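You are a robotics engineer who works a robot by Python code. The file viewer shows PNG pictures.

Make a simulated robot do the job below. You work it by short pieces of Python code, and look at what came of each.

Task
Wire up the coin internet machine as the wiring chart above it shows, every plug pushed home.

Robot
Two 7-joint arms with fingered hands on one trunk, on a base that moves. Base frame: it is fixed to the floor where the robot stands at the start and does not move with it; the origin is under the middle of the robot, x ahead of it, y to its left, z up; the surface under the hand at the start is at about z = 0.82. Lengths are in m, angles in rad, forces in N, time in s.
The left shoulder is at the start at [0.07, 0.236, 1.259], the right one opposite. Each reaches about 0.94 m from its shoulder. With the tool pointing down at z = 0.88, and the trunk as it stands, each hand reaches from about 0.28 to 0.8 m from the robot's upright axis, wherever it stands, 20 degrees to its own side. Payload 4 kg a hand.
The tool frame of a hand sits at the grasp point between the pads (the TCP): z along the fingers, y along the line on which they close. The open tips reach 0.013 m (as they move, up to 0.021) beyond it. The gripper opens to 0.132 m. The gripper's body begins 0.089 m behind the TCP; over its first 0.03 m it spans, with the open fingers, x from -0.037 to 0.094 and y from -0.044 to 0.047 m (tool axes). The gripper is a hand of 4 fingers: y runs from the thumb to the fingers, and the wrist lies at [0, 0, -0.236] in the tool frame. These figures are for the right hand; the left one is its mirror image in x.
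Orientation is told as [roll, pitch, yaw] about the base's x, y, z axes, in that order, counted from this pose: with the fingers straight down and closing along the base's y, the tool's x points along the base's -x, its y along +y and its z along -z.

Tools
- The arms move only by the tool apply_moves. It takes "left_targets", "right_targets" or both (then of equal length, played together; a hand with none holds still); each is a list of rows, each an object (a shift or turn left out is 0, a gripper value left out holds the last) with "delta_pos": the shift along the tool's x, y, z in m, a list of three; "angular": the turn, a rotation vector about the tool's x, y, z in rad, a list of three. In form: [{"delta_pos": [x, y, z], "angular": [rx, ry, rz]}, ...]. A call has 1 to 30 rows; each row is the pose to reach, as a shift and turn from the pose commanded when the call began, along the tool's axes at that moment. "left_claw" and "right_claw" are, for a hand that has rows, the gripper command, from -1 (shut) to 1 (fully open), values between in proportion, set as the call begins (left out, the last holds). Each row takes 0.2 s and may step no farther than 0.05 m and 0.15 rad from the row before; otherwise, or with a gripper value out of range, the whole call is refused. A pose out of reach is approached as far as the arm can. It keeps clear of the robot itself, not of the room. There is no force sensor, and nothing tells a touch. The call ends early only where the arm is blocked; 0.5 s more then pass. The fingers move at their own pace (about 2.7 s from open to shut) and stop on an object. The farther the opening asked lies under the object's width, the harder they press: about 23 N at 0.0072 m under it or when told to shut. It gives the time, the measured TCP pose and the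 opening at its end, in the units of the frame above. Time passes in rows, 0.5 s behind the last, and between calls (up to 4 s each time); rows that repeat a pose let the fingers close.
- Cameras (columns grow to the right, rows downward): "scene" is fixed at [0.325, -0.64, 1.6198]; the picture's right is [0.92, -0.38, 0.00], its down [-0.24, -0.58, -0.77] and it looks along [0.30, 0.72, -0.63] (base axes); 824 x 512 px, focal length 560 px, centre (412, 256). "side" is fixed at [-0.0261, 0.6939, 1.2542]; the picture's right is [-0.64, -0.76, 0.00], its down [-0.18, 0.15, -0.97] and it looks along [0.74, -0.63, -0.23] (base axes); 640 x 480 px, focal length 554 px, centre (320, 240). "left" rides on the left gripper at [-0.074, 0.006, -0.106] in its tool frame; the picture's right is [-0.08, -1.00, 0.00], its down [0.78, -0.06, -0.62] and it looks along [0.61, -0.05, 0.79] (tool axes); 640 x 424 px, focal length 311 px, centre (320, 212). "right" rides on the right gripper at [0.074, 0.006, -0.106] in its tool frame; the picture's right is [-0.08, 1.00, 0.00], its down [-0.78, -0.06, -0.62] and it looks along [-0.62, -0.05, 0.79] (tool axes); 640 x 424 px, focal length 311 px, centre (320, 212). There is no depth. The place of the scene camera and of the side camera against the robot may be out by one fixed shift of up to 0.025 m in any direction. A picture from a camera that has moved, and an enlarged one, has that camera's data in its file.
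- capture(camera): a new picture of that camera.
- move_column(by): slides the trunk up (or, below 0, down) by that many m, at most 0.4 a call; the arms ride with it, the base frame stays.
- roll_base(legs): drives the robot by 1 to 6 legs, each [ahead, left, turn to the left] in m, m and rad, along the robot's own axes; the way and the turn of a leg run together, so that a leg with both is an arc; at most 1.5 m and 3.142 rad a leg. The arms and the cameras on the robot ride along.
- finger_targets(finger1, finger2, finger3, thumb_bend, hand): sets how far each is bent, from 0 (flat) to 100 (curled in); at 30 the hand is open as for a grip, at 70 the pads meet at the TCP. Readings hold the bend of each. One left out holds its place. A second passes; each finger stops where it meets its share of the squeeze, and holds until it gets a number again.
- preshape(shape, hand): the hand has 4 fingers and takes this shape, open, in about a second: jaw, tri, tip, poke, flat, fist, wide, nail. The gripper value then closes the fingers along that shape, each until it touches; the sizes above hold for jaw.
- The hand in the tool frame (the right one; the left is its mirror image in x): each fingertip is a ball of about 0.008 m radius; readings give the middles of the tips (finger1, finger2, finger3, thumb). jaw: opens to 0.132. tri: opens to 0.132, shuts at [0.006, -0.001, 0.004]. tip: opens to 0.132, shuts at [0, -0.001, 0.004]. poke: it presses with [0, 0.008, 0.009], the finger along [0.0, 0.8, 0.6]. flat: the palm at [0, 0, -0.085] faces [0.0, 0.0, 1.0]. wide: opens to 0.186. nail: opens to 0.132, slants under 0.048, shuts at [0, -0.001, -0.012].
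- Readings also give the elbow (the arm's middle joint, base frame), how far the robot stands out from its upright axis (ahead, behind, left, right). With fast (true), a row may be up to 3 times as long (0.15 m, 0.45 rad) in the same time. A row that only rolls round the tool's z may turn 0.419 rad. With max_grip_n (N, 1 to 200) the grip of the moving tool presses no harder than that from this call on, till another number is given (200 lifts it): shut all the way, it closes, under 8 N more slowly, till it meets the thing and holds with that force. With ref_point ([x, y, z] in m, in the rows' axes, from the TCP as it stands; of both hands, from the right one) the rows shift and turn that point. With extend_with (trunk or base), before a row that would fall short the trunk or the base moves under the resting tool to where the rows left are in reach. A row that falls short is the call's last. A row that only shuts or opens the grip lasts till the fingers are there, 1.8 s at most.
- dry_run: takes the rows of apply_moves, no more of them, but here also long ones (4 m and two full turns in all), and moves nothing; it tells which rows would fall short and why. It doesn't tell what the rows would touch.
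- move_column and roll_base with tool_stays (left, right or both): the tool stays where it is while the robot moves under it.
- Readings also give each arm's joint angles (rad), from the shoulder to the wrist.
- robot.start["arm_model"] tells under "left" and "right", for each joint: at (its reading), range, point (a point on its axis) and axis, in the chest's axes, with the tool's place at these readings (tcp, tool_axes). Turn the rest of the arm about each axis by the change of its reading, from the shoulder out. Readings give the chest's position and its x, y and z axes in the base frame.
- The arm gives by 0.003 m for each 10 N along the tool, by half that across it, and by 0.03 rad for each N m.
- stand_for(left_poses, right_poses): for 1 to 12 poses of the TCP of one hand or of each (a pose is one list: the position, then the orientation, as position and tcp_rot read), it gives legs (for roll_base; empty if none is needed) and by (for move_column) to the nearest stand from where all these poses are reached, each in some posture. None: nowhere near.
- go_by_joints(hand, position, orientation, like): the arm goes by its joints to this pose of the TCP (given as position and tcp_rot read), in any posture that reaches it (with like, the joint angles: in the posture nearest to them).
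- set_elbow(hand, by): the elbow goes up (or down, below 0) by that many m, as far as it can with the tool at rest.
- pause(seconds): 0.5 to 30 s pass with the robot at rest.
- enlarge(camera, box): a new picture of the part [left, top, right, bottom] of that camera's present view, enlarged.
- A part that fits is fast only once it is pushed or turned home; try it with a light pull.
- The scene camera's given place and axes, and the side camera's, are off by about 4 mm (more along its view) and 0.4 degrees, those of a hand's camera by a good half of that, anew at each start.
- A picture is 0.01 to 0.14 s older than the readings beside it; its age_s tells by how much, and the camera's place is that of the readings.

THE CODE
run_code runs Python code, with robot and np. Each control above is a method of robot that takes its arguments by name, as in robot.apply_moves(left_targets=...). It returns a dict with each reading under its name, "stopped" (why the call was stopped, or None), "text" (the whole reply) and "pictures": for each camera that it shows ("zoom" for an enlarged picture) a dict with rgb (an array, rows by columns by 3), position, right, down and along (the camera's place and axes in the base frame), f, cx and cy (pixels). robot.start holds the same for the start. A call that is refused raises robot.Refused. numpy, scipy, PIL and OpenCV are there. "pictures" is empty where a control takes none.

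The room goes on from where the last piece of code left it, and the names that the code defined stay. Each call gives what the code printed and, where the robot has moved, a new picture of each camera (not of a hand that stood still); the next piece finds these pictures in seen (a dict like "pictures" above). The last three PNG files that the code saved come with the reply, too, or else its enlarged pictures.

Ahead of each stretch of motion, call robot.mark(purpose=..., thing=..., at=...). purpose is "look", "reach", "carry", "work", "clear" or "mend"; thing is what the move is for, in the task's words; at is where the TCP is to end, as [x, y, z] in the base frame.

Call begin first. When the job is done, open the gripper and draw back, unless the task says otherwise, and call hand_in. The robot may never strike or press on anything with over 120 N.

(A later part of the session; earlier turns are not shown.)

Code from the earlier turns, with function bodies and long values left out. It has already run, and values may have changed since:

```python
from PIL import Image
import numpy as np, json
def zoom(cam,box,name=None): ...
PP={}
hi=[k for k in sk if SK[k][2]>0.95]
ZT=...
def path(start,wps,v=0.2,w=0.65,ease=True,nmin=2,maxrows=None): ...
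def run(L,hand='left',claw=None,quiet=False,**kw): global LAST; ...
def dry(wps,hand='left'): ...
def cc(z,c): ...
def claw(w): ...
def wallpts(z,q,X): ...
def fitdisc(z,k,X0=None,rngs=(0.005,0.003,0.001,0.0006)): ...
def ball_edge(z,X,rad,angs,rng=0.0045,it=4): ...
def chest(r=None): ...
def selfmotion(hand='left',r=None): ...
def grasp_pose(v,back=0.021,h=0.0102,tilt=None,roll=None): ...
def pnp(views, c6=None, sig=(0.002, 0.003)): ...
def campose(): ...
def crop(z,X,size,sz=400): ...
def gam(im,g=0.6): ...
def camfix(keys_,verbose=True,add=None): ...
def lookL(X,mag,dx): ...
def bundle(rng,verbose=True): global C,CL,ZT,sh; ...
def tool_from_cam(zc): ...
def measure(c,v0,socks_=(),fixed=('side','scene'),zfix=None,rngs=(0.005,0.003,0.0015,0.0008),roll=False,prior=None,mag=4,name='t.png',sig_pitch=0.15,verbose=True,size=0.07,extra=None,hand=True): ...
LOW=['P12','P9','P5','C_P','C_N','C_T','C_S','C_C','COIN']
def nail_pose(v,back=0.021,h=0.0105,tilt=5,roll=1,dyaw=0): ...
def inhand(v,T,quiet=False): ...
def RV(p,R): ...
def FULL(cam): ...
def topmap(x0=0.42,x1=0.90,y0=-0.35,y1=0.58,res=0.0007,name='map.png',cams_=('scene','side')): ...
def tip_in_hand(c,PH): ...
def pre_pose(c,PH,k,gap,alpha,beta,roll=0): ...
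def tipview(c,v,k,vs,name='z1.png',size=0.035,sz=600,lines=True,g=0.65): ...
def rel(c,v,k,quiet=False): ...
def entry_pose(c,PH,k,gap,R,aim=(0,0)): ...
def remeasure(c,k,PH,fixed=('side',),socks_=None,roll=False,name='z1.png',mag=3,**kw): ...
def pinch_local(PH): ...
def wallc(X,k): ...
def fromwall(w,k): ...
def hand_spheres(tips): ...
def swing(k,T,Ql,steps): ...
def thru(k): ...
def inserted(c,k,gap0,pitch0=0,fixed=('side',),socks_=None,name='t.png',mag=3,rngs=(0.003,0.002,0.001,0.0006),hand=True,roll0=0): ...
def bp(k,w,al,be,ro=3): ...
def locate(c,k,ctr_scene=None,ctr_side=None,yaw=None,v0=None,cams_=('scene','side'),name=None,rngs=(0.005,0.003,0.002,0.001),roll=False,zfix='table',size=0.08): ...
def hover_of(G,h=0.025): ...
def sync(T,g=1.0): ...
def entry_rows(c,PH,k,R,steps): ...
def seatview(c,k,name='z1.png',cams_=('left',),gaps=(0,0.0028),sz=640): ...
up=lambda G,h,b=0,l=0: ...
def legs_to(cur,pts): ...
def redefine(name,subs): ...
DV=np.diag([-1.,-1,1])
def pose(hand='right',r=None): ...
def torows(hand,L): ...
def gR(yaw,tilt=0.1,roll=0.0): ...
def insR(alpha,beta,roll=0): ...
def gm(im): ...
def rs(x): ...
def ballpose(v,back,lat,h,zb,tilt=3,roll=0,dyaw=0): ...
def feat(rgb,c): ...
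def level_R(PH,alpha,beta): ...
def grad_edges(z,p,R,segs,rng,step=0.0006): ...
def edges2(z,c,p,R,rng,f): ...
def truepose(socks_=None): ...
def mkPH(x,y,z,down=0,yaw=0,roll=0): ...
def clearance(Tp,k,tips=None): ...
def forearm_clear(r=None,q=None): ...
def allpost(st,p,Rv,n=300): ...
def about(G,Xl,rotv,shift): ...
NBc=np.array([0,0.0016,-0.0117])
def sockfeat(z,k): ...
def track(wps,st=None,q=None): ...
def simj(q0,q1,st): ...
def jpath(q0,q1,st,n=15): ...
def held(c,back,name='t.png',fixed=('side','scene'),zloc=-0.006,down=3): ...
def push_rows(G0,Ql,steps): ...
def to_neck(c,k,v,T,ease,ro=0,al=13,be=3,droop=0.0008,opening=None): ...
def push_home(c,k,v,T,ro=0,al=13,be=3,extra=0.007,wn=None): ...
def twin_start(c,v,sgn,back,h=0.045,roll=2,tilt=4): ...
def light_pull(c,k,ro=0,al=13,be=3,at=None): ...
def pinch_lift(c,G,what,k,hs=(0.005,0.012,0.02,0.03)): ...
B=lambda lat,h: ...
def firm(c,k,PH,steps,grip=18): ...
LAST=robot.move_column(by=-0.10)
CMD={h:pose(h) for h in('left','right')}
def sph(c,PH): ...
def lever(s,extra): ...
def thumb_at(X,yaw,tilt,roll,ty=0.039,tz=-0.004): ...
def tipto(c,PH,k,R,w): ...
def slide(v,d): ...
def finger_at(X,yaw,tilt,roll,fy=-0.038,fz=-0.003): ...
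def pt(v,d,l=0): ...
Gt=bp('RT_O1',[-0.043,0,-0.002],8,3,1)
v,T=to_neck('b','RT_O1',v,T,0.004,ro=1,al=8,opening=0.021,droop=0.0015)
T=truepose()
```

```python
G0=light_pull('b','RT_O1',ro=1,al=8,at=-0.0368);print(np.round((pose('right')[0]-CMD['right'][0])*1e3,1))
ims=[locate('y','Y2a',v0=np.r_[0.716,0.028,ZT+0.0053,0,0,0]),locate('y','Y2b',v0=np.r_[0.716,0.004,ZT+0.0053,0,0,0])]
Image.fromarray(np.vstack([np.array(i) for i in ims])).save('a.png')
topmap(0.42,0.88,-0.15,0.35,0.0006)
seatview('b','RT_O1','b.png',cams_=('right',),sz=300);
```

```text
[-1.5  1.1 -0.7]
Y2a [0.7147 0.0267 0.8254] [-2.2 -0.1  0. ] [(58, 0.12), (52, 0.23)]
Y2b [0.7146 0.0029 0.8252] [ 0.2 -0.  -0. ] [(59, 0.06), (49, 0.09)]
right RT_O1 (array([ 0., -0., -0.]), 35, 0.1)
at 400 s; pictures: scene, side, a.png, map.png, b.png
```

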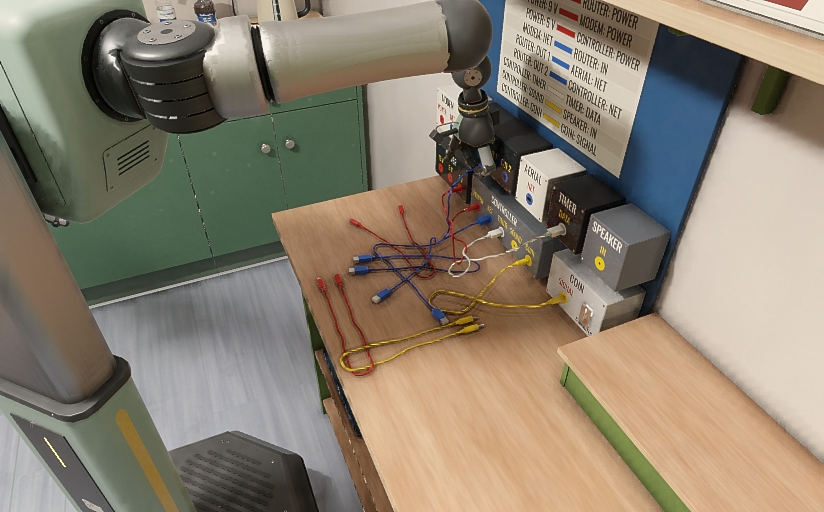

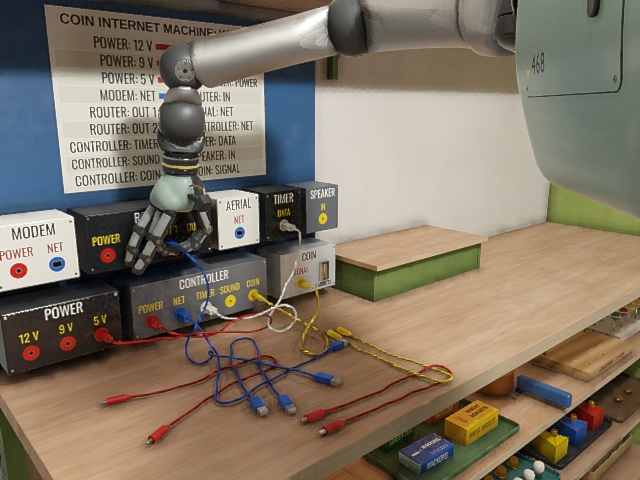

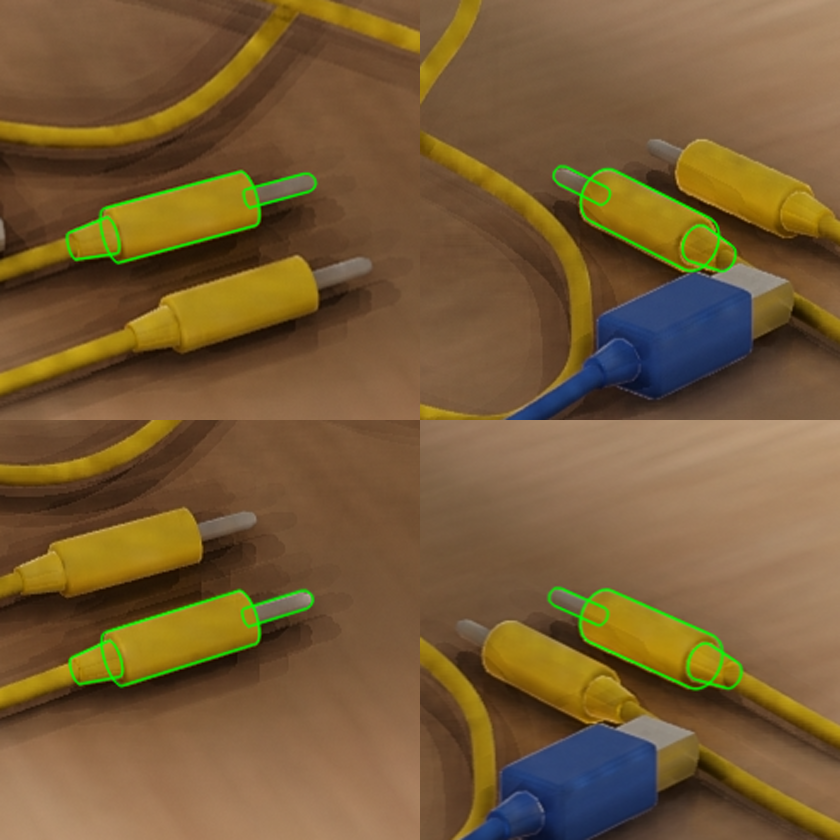

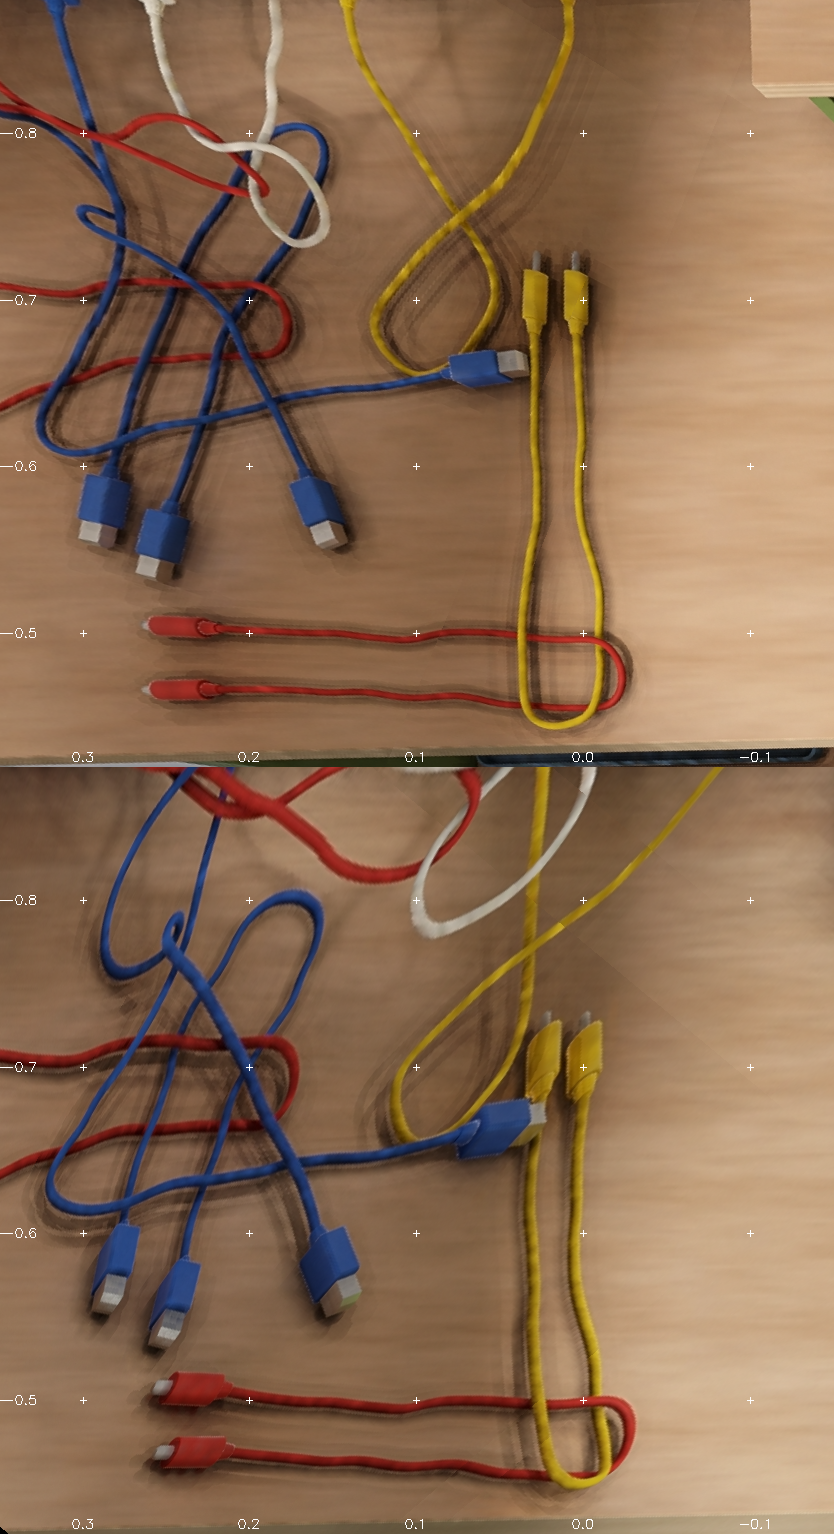

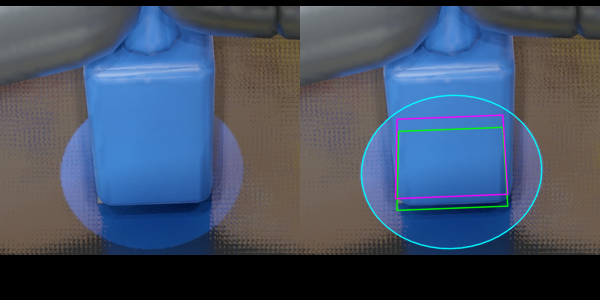

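```python
X0=0.5*(pt(PP['Y2a'],-0.021)+pt(PP['Y2b'],-0.021));X0[2]=ZT+0.035
Hv=finger_at(X0,0,3,2.5)
W=[up(G0,0.020,0.015),(np.array([0.735,0.22,1.02]),gR(np.radians(3),0.08)),(np.array([0.675,0.06,0.96]),gR(0,0.06,0.03)),up(Hv,0.035,0.003,0.002),Hv]
print(dry(W,'right')[:300])
Gp=finger_at(X0+[-0.003,-0.045,-0.024],-10,3,2.5)
print(dry(W+[Gp,(np.array([0.63,-0.19,0.86]),gR(np.radians(-40),0.06)),(np.array([0.56,-0.29,0.865]),gR(np.radians(-62),0.06)),(np.array([0.68,-0.18,0.97]),gR(np.radians(-20),0.06)),bp('SPK',[-0.03,0,0],4,3,10)],'right')[:300])
```

```text
every row is in reach
right fingertips at the last pose, as now bent (base frame): [[0.671, 0.065, 0.852], [0.693, -0.015, 0.862], [0.717, 0.057, 0.852], [0.693, -0.032, 0.863]]
every row is in reach
right fingertips at the last pose, as now bent (base frame): [[0.822, -0.009, 1.008], [0.85, -0.088, 1.009], [0.869, -0.014, 1.008], [0.852, -0.104, 1.007]]
at 400 s; pictures: scene, side
```

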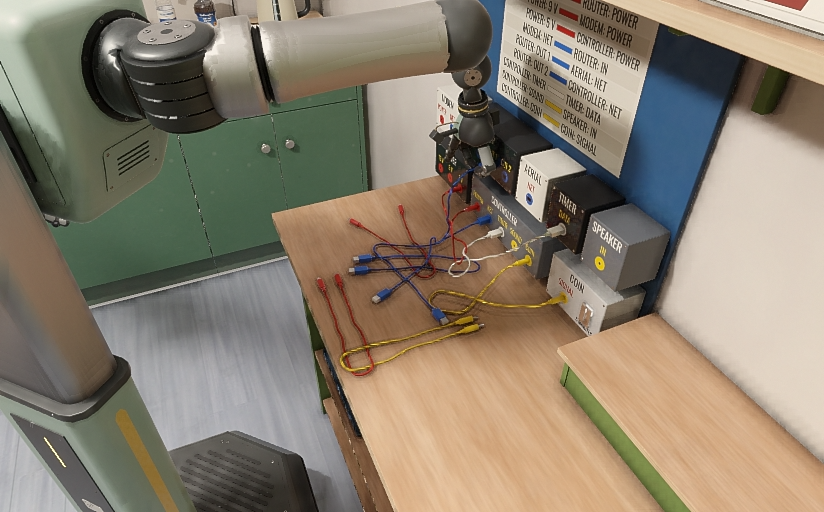

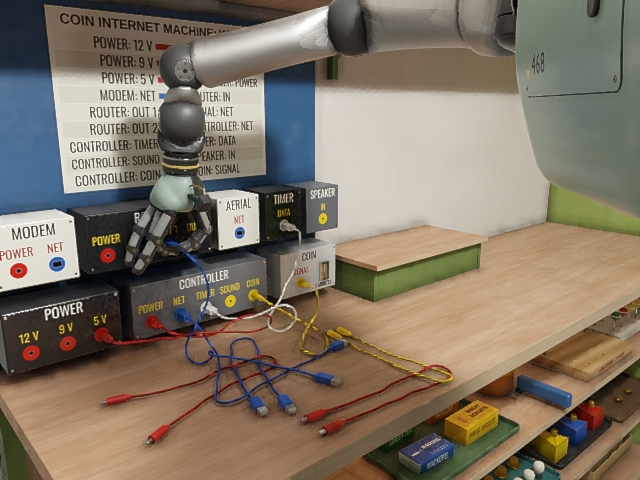

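```python
robot.mark(purpose='clear',thing='blue plug in ROUTER OUT 1 socket',at=W[0][0].tolist())
run([G0]*3,claw=claw(0.024),max_grip_n=200,quiet=True)
robot.mark(purpose='reach',thing='first plug of the second yellow lead',at=Hv[0].tolist())
L=path(G0,W,v=0.16,w=0.7);run(L[:5],quiet=True);run(L[5:],claw=claw(0.06))
v,T,vs=measure('y',PP['Y2b'],LOW+hi,zfix=ZT+0.005,mag=2.5,rngs=(0.002,0.0012,0.0008))
tv=np.array(LAST['right_fingertips'])@DV.T;print([np.round(T[0]+T[1]@t,4) for t in tv],X0)
```

```text
t 405.5 stopped None | pos [ 0.6946 -0.0203  0.849 ] err mm [ 0.8  2.3 -1.4] rot err [ 0.0023  0.0033 -0.0036] | grip 0.0594 q [1.529, 1.691, -2.232, 1.794, -0.812, -0.147, 0.848] chest z 1.3624
plug [0.7144 0.003  0.8251] [0.2 0.3 0. ] [('right', 96, 0.29), ('side', 55, 0.17), ('scene', 62, 0.1)] sockets []
tcp [ 0.6952 -0.0212  0.8477] vs cmd mm [ 1.4  1.5 -2.7] [ 0.0013  0.0026 -0.0047]
[array([0.6716, 0.0795, 0.8629]), array([0.6956, 0.0168, 0.8522]), array([0.7183, 0.0811, 0.8655]), array([ 0.6936, -0.0604,  0.8498])] [0.6937 0.0152 0.8551]
at 405 s; pictures: scene, right, side, t.png
```

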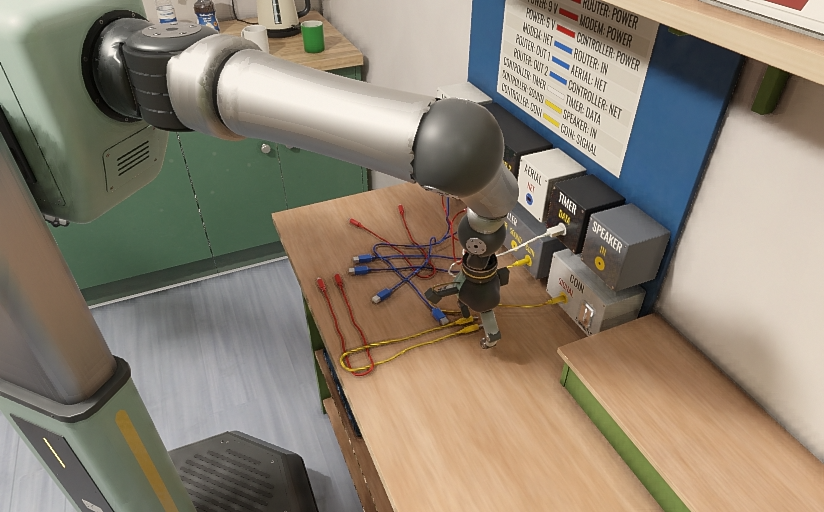

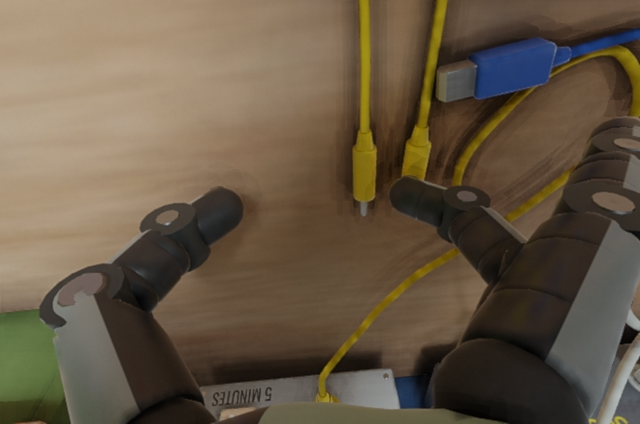

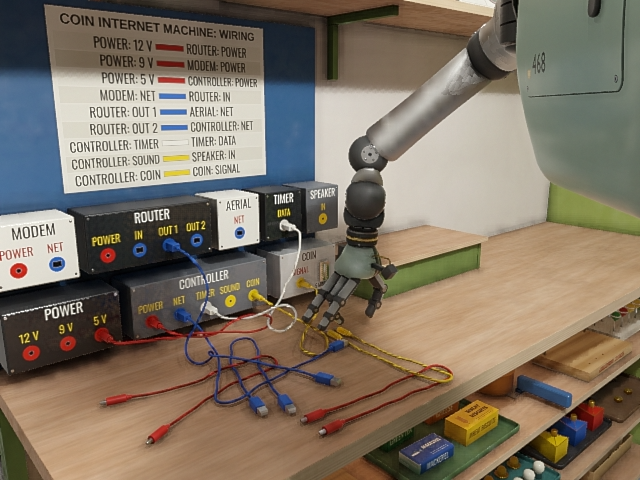

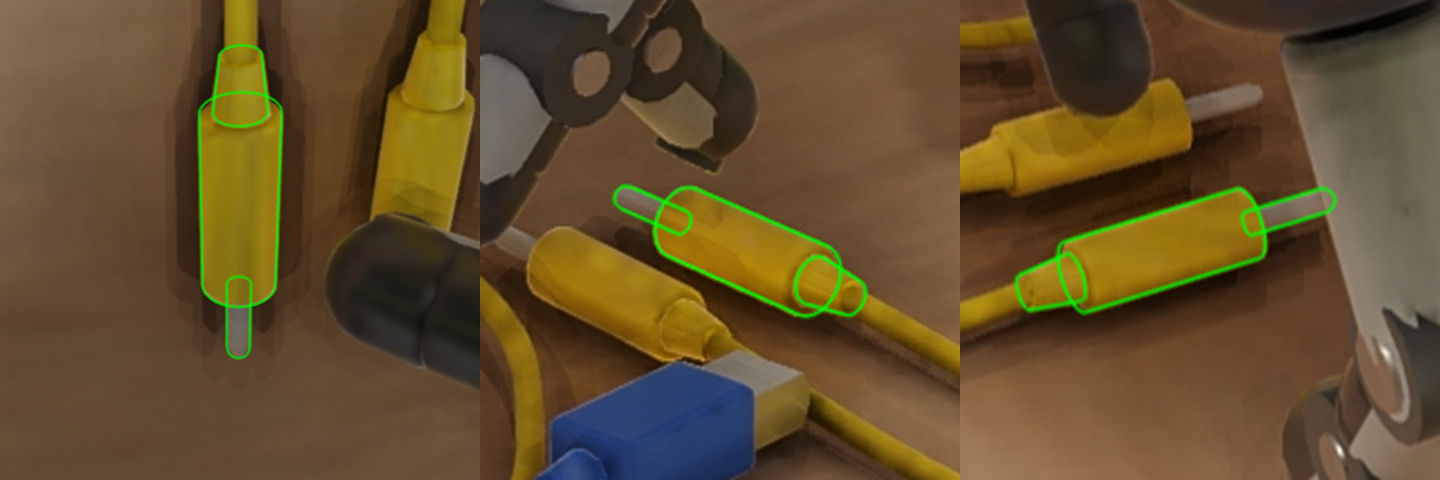

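```python
sync(T,0.7)
X0[2]=ZT+0.0113;X0[1]-=0.001
A1=finger_at(X0,0,3,2);A2=finger_at(X0+[-0.003,-0.036,-0.0003],-6,3,2)
run(path(CMD['right'],[A1],v=0.04,nmin=4)+path(A1,[A2],v=0.05),quiet=True)
Xf=X0+[-0.006,-0.050,-0.0003]
A3=finger_at(X0+[-0.004,-0.043,0.001],-8,3,2,fy=-0.030,fz=-0.0065);A4=finger_at(Xf,-10,3,2,fy=-0.021,fz=-0.011)
run([A3,up(A4,0.002),up(A4,0.001),A4],claw=claw(0.024))
y0=np.radians(-12);a_=np.array([np.cos(y0),np.sin(y0),0]);rt=np.array([a_[1],-a_[0],0])
v0=np.r_[Xf+rt*0.0125+a_*0.022,y0,0.0,0];v0[2]=ZT+0.005
v,T,vs=measure('y',v0,LOW+hi,zfix=ZT+0.005,mag=3,rngs=(0.004,0.003,0.002,0.0012,0.0008));inhand(v,T);print(LAST['right_fingertips'])
```

```text
t 409.3 stopped None | pos [ 0.6829 -0.0552  0.8216] err mm [-1.7  1.   2.2] rot err [-0.0011 -0.0005  0.0033] | grip 0.0297 q [1.398, 1.684, -2.25, 1.752, -0.667, -0.143, 0.974] chest z 1.3651
plug [ 0.7085 -0.0533  0.8248] [-13.6   0.5   0. ] [('right', 115, 0.11), ('side', 12, 0.23), ('scene', 31, 0.17)] sockets []
tcp [ 0.6833 -0.0563  0.8224] vs cmd mm [-1.4 -0.1  3. ] [-0.0019 -0.0016  0.003 ]
in hand: shoulder [24.4 -7.4 -0.9] axis at pinch (y,z) mm [-9.  -2.4] nose-down 3.5 yaw(to fingers) 3.8
[[0.0236, 0.1018, -0.0107], [-0.0002, 0.0203, -0.0116], [-0.023, 0.1017, -0.0119], [-0.0001, -0.0227, -0.0133]]
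at 409 s; pictures: scene, right, side, t.png
```

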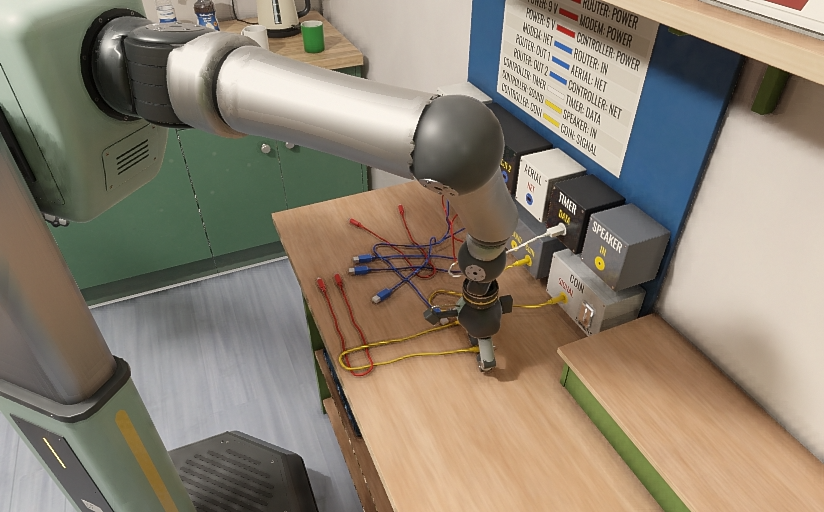

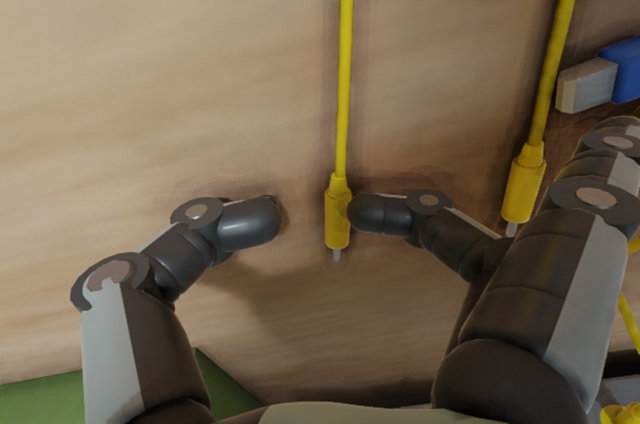

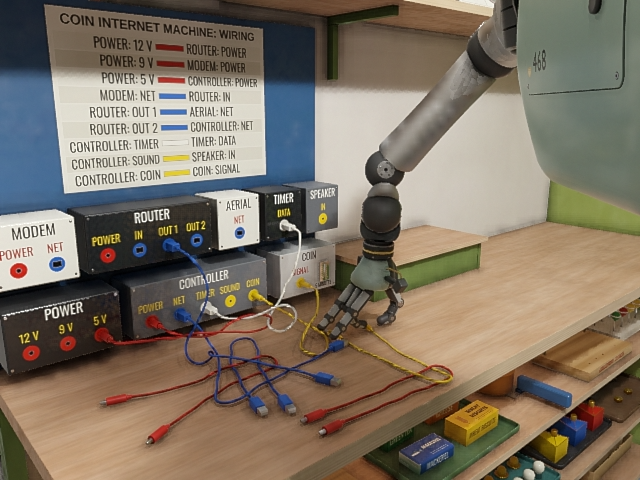

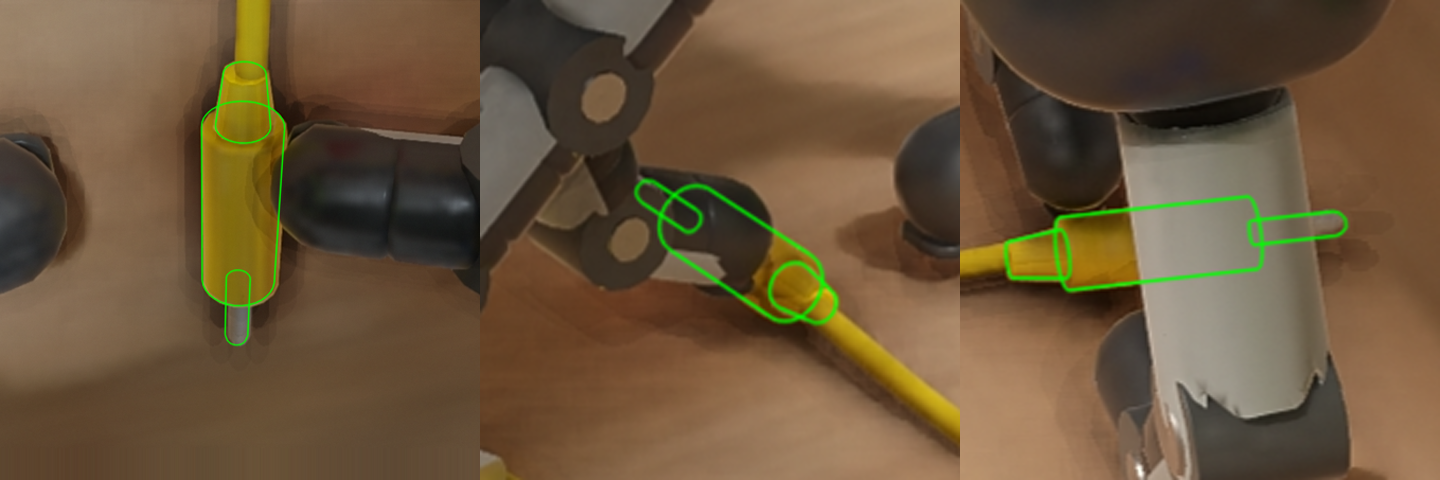

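```python
sync(T,0.8)
G=ballpose(v,0.0235,-0.002,0.0088,-0.012,tilt=4,roll=2.5,dyaw=1)
run([up(G,0.003,0,-0.003),up(G,0.0006),G])
pinch_lift('y',G,'first plug of the second yellow lead','SPK')
v,T,PH=held('y',0.0235,zloc=-0.006)
```

```text
t 410.4 stopped None | pos [ 0.6866 -0.0479  0.8173] err mm [0.3 0.5 0.3] rot err [-0.0015  0.0011  0.0022] | grip 0.0237 q [1.389, 1.663, -2.262, 1.756, -0.632, -0.164, 1.037] chest z 1.3652
t 413.9 stopped None | pos [ 0.6849 -0.0478  0.8465] err mm [-1.4  0.6 -0.5] rot err [-0.0017  0.0001  0.0022] | grip 0.005 q [1.353, 1.735, -2.122, 1.817, -0.738, -0.171, 1.025] chest z 1.3651
[[0.0226, 0.0877, -0.0001], [-0.0002, 0.0087, -0.0118], [-0.0228, 0.0908, -0.0017], [-0.0002, -0.0144, -0.0133]] [16.0, 74.0, 12.0, 89.0]
plug [ 0.7081 -0.0568  0.8539] [-13.8   0.1  -0. ] [('right', 92, 0.1), ('side', 30, 0.14), ('scene', 20, 0.2)] sockets ['C_C']
tcp [ 0.6863 -0.0487  0.8469] vs cmd mm [-0.1 -0.4 -0.1] [-0.0009 -0.0003  0.0025]
in hand: shoulder [23.5  2.8 -5.5] axis at pinch (y,z) mm [ 2.3 -7.2] nose-down 4.1 yaw(to fingers) 1.3
at 414 s; pictures: scene, right, side, t.png
```

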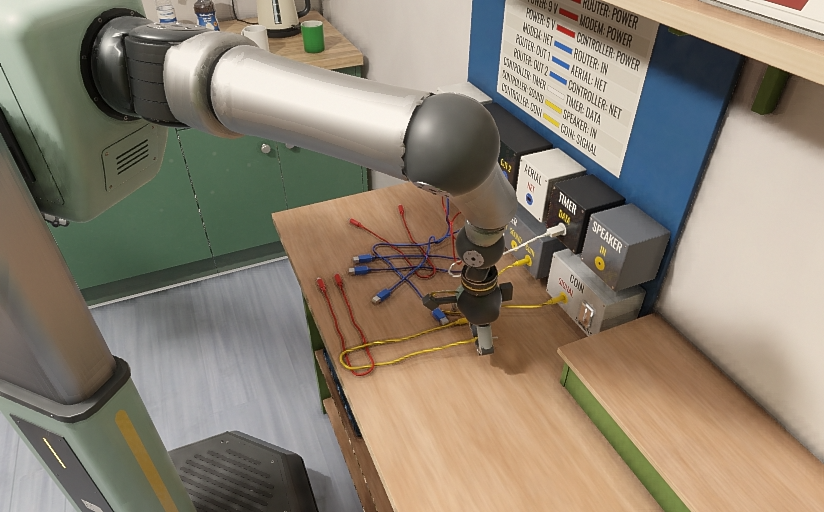

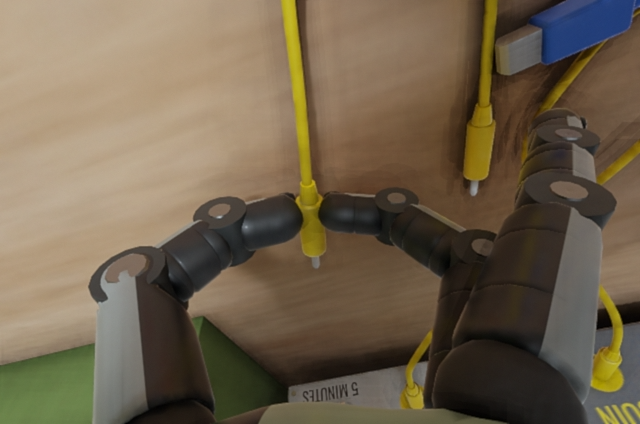

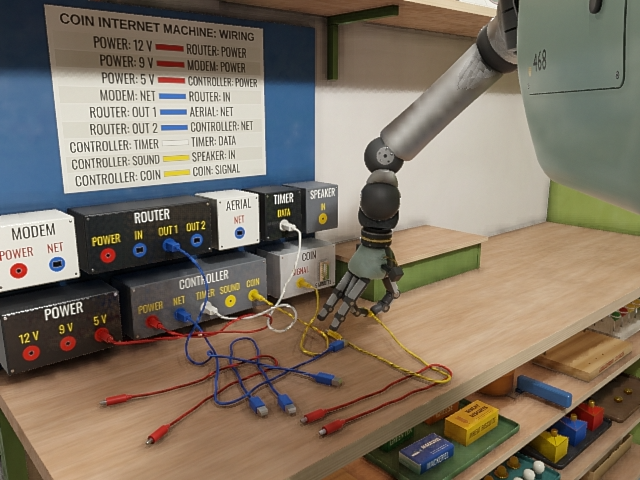

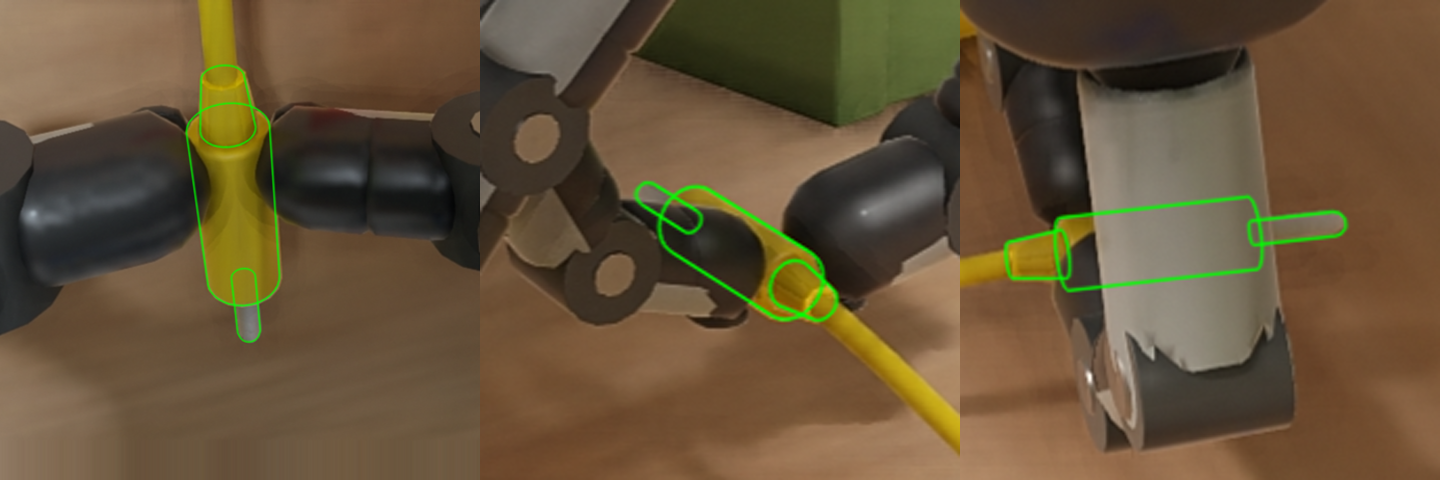

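```python
W=[(np.array([0.645,-0.16,0.855]),gR(np.radians(-36),0.07,0.03)),(np.array([0.575,-0.275,0.858]),gR(np.radians(-60),0.07,0.03))]
robot.mark(purpose='carry',thing='first plug of the second yellow lead: off the red lead, then to SPEAKER IN socket',at=W[-1][0].tolist())
run(path(CMD['right'],W,v=0.11,w=0.5))
Image.fromarray(gam(zoom('side',[370,335,500,432])['rgb'],0.8)).save('c.png')
```

```text
t 417.8 stopped None | pos [ 0.5756 -0.2744  0.8567] err mm [ 0.6  0.6 -1.3] rot err [0.003  0.0007 0.0064] | grip 0.005 q [1.306, 2.201, -2.267, 1.754, -0.604, -0.049, 1.34] chest z 1.366
at 418 s; pictures: scene, right, side, c.png
```

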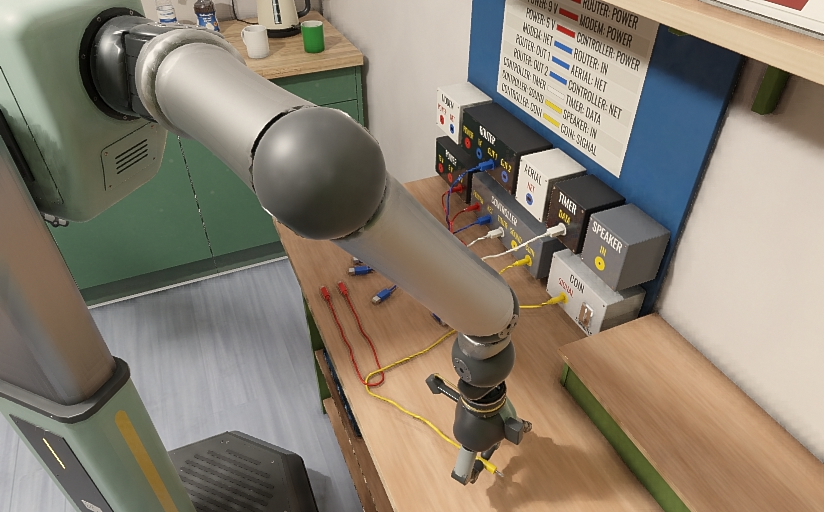

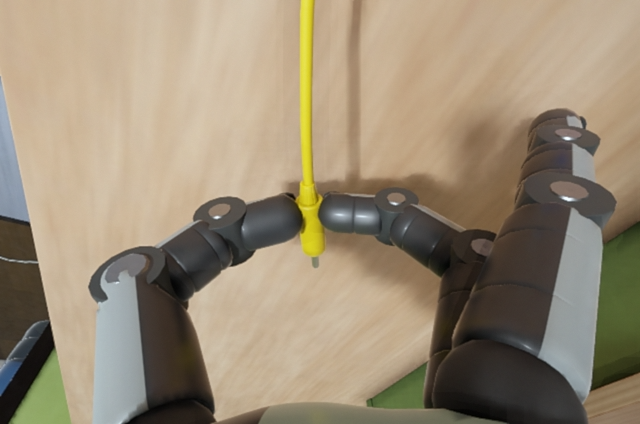

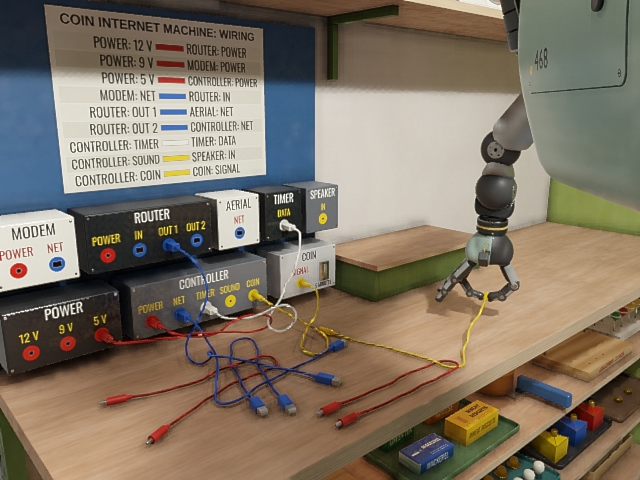

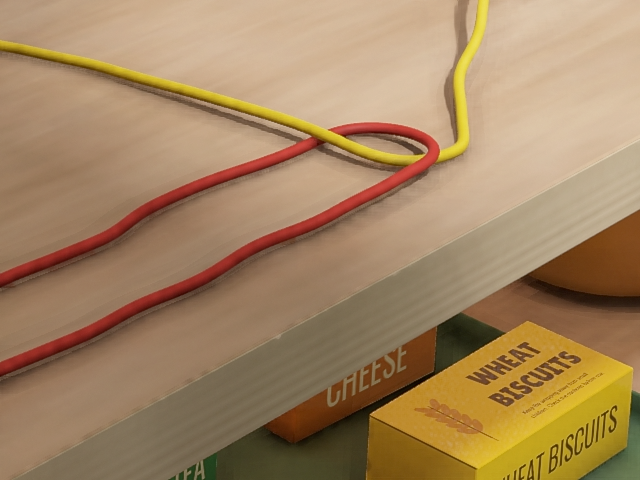

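```python
def PG(x,y,z,yaw,tilt,roll=0): return (np.array([x,y,z]),gR(np.radians(yaw),np.radians(tilt),np.radians(roll)))
W=[PG(0.535,-0.325,1.01,-70,32),PG(0.51,-0.385,1.20,-78,55)]
for ext in([],[PG(0.51,-0.43,1.29,-80,62)],[PG(0.53,-0.48,1.30,-80,60)]):
    print(dry(W+ext,'right')[:400]);print(track(W+ext))
back=[PG(0.56,-0.36,1.18,-60,45),PG(0.66,-0.22,1.05,-25,15),bp('SPK',[-0.05,0,0],4,3,10)]
print(dry(W+back,'right')[:400]);Qe,m=track(W+back);print(Qe,m,forearm_clear(q=Qe))
```

```text
every row is in reach
right fingertips at the last pose, as now bent (base frame): [[0.593, -0.353, 1.181], [0.517, -0.374, 1.205], [0.602, -0.377, 1.219], [0.494, -0.378, 1.207]]
(array([ 0.17,  2.57, -1.63,  2.45, -0.64, -0.59,  2.15]), np.float64(-1.65))
every row is in reach
right fingertips at the last pose, as now bent (base frame): [[0.595, -0.403, 1.269], [0.518, -0.419, 1.294], [0.602, -0.423, 1.31], [0.495, -0.421, 1.295]]
(array([-0.16,  2.57, -1.78,  2.44, -0.28, -0.45,  2.07]), np.float64(-4.05))
every row is in reach
right fingertips at the last pose, as now bent (base frame): [[0.615, -0.453, 1.28], [0.538, -0.469, 1.305], [0.622, -0.474, 1.32], [0.515, -0.471, 1.306]]
(array([-0.44,  2.57, -1.93,  2.18,  0.1 , -0.32,  2.14]), np.float64(-3.26))
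every row is in reach
right fingertips at the last pose, as now bent (base frame): [[0.802, -0.009, 1.01], [0.831, -0.087, 1.008], [0.848, -0.003, 1.015], [0.832, -0.11, 1.006]]
[-0.51  2.14 -0.82  1.46  0.04  0.62  1.13] -2.28 (array([[ 0.246,  0.102,  1.366],
       [ 0.299,  0.051,  1.366],
       [ 0.381,  0.01 ,  1.415],
       [ 0.587, -0.089,  1.503],
       [ 0.771, -0.131,  1.293],
       [ 0.817, -0.136,  1.23 ],
       [ 0.82 , -0.127,  1.175]]), 0.07640376572648906)
at 418 s; pictures: scene, side
```

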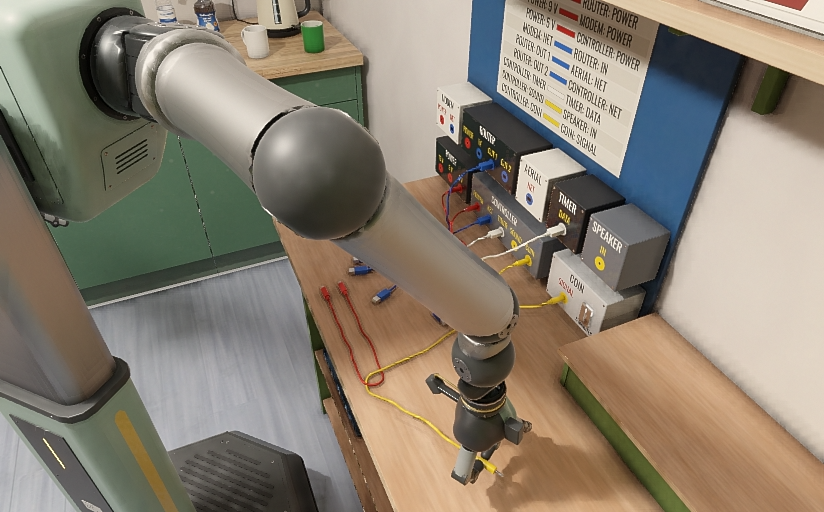

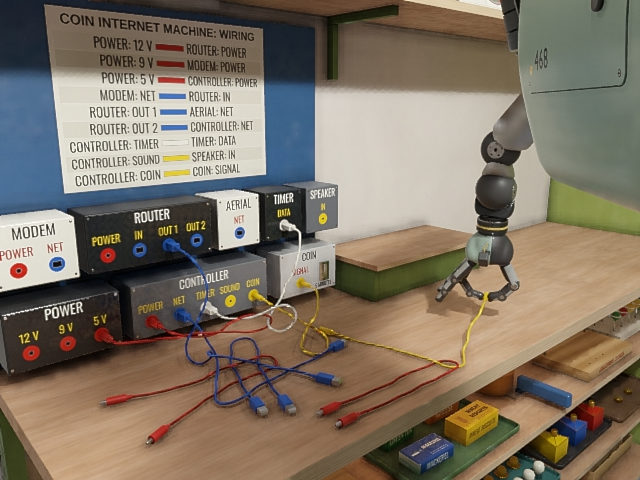

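```python
for W in ([PG(0.56,-0.42,0.95,-72,14),PG(0.54,-0.60,1.10,-80,28)],[PG(0.57,-0.42,0.95,-70,14),PG(0.57,-0.58,1.15,-75,30)],[PG(0.57,-0.42,0.95,-70,14),PG(0.58,-0.55,1.2,-70,35)],[PG(0.57,-0.44,0.93,-72,10),PG(0.55,-0.64,1.05,-78,25)]):
    Qe,m=track(W);print(W[-1][0],dry(W,'right')[:22],Qe,m,forearm_clear(q=Qe)[0][3],round(float(np.linalg.norm(W[-1][0]-[0.48,-0.05,0.82])),3))
    Qe,m=track(W+[PG(0.62,-0.36,1.0,-55,15),PG(0.70,-0.19,1.0,-20,8),bp('SPK',[-0.05,0,0],4,3,10)]);print('   back',Qe,m,round(forearm_clear(q=Qe)[1],3))
Image.fromarray(robot.capture(camera='side')['pictures']['side']['rgb']).save('a.png')
```

```text
[ 0.54 -0.6   1.1 ] every row is in reach
 [ 0.71  2.35 -2.12  1.35 -0.37  0.29  1.53] 0.21 [ 0.378 -0.248  1.526] 0.62
   back [-0.01  1.89 -0.78  1.41 -0.66  0.53  0.69] 0.2 0.099
[ 0.57 -0.58  1.15] every row is in reach
 [ 0.59  2.43 -1.98  1.44 -0.38  0.28  1.49] 0.14 [ 0.375 -0.227  1.562] 0.631
   back [-0.04  1.91 -0.77  1.42 -0.62  0.54  0.71] 0.13 0.095
[ 0.58 -0.55  1.2 ] every row is in reach
 [ 0.41  2.55 -1.92  1.63 -0.26  0.2   1.53] 0.02 [ 0.373 -0.186  1.611] 0.636
   back [-0.18  1.97 -0.76  1.44 -0.45  0.58  0.82] 0.02 0.09
[ 0.55 -0.64  1.05] every row is in reach
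 [ 1.04  2.23 -2.26  0.99 -0.49  0.4   1.3 ] 0.31 [ 0.383 -0.277  1.446] 0.637
   back [ 0.25  1.81 -0.85  1.38 -0.86  0.45  0.56] 0.23 0.105
at 418 s; pictures: scene, side, a.png
```

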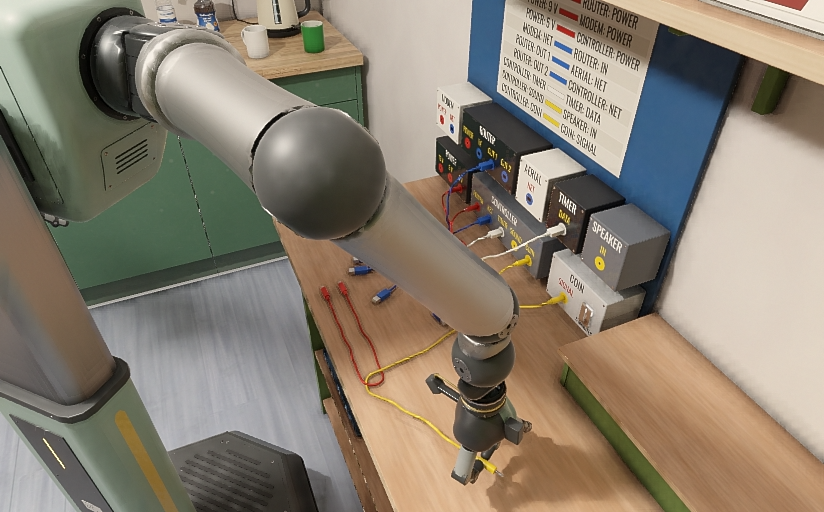

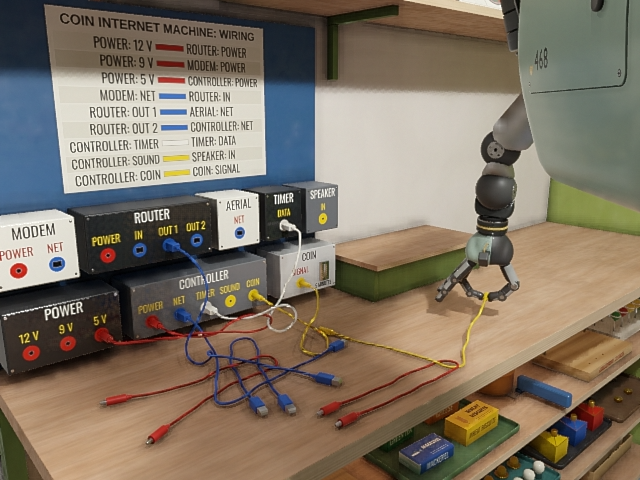

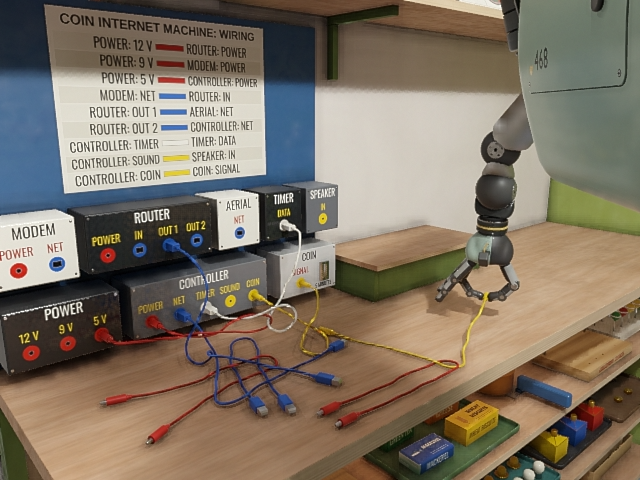

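```python
W=[PG(0.555,-0.36,0.935,-70,14),PG(0.535,-0.47,1.03,-78,25)]
robot.mark(purpose='work',thing='draw the second yellow lead out through the red lead\'s loop',at=[0.54,-0.60,1.10])
run(path(CMD['right'],W,v=0.12,w=0.5))
Image.fromarray(gam(zoom('side',[320,290,520,440])['rgb'],0.8)).save('c.png')
```

```text
t 420.8 stopped None | pos [ 0.5352 -0.4708  1.0297] err mm [ 0.2 -0.8 -0.3] rot err [0.0017 0.0031 0.0011] | grip 0.0047 q [0.86, 2.471, -1.988, 1.756, -0.588, -0.045, 1.522] chest z 1.3618
at 421 s; pictures: scene, right, side, c.png
```

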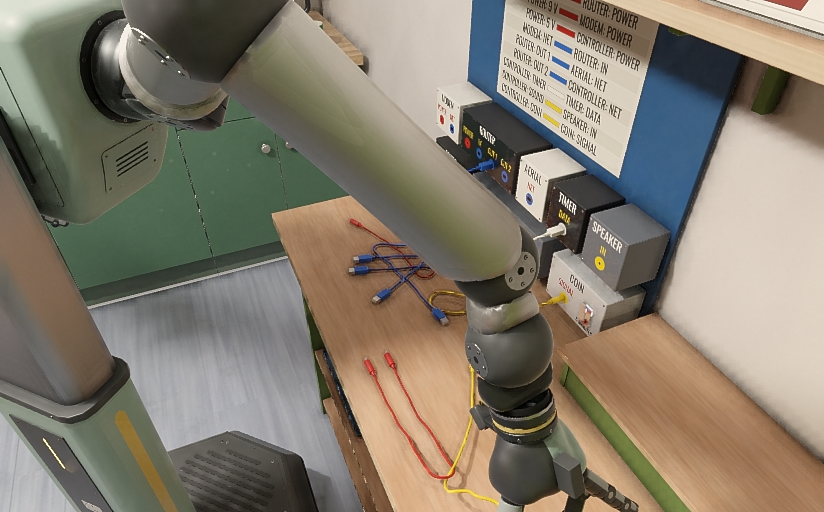

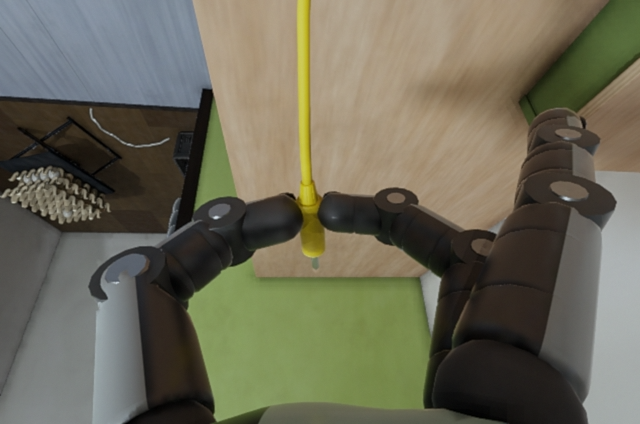

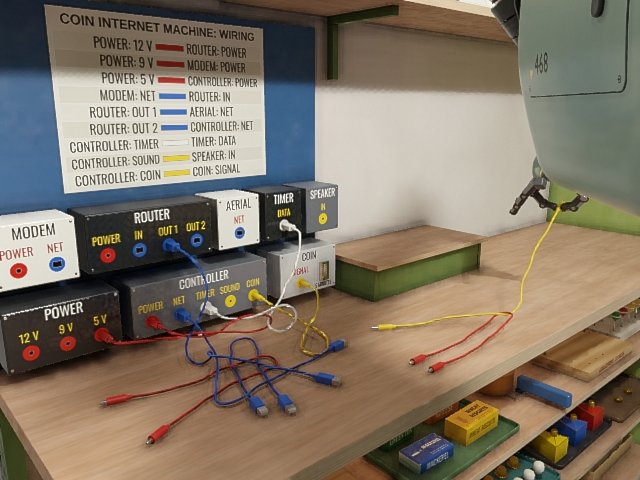

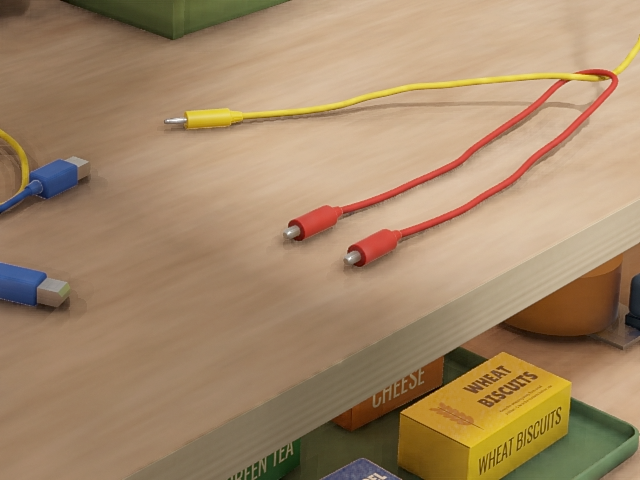

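```python
Rg=gR(np.radians(-75),np.radians(3),np.radians(6));Ql=pinch_local(PH)
G=(np.array([0.565,-0.455,ZT+0.0075])-Rg@Ql,Rg)
W=[PG(0.55,-0.475,0.93,-77,14,3),up(G,0.012)]
print(dry(W+[G],'right')[:300])
robot.mark(purpose='mend',thing='yellow lead linked with a red lead: lay this plug down',at=G[0].tolist())
run(path(CMD['right'],W,v=0.13,w=0.5)+[up(G,0.005),up(G,0.001)])
Image.fromarray(gam(zoom('side',[340,270,560,435])['rgb'],0.8)).save('c.png')
```

```text
every row is in reach
right fingertips at the last pose, as now bent (base frame): [[0.647, -0.409, 0.829], [0.575, -0.452, 0.831], [0.661, -0.453, 0.832], [0.553, -0.458, 0.831]]
t 423.6 stopped None | pos [ 0.5682 -0.455   0.8196] err mm [ 0.2 -0.4 -2. ] rot err [-0.0034  0.0052  0.0022] | grip 0.0047 q [1.681, 2.208, -2.58, 1.025, -0.581, 0.356, 1.176] chest z 1.3638
at 424 s; pictures: scene, right, side, c.png
```

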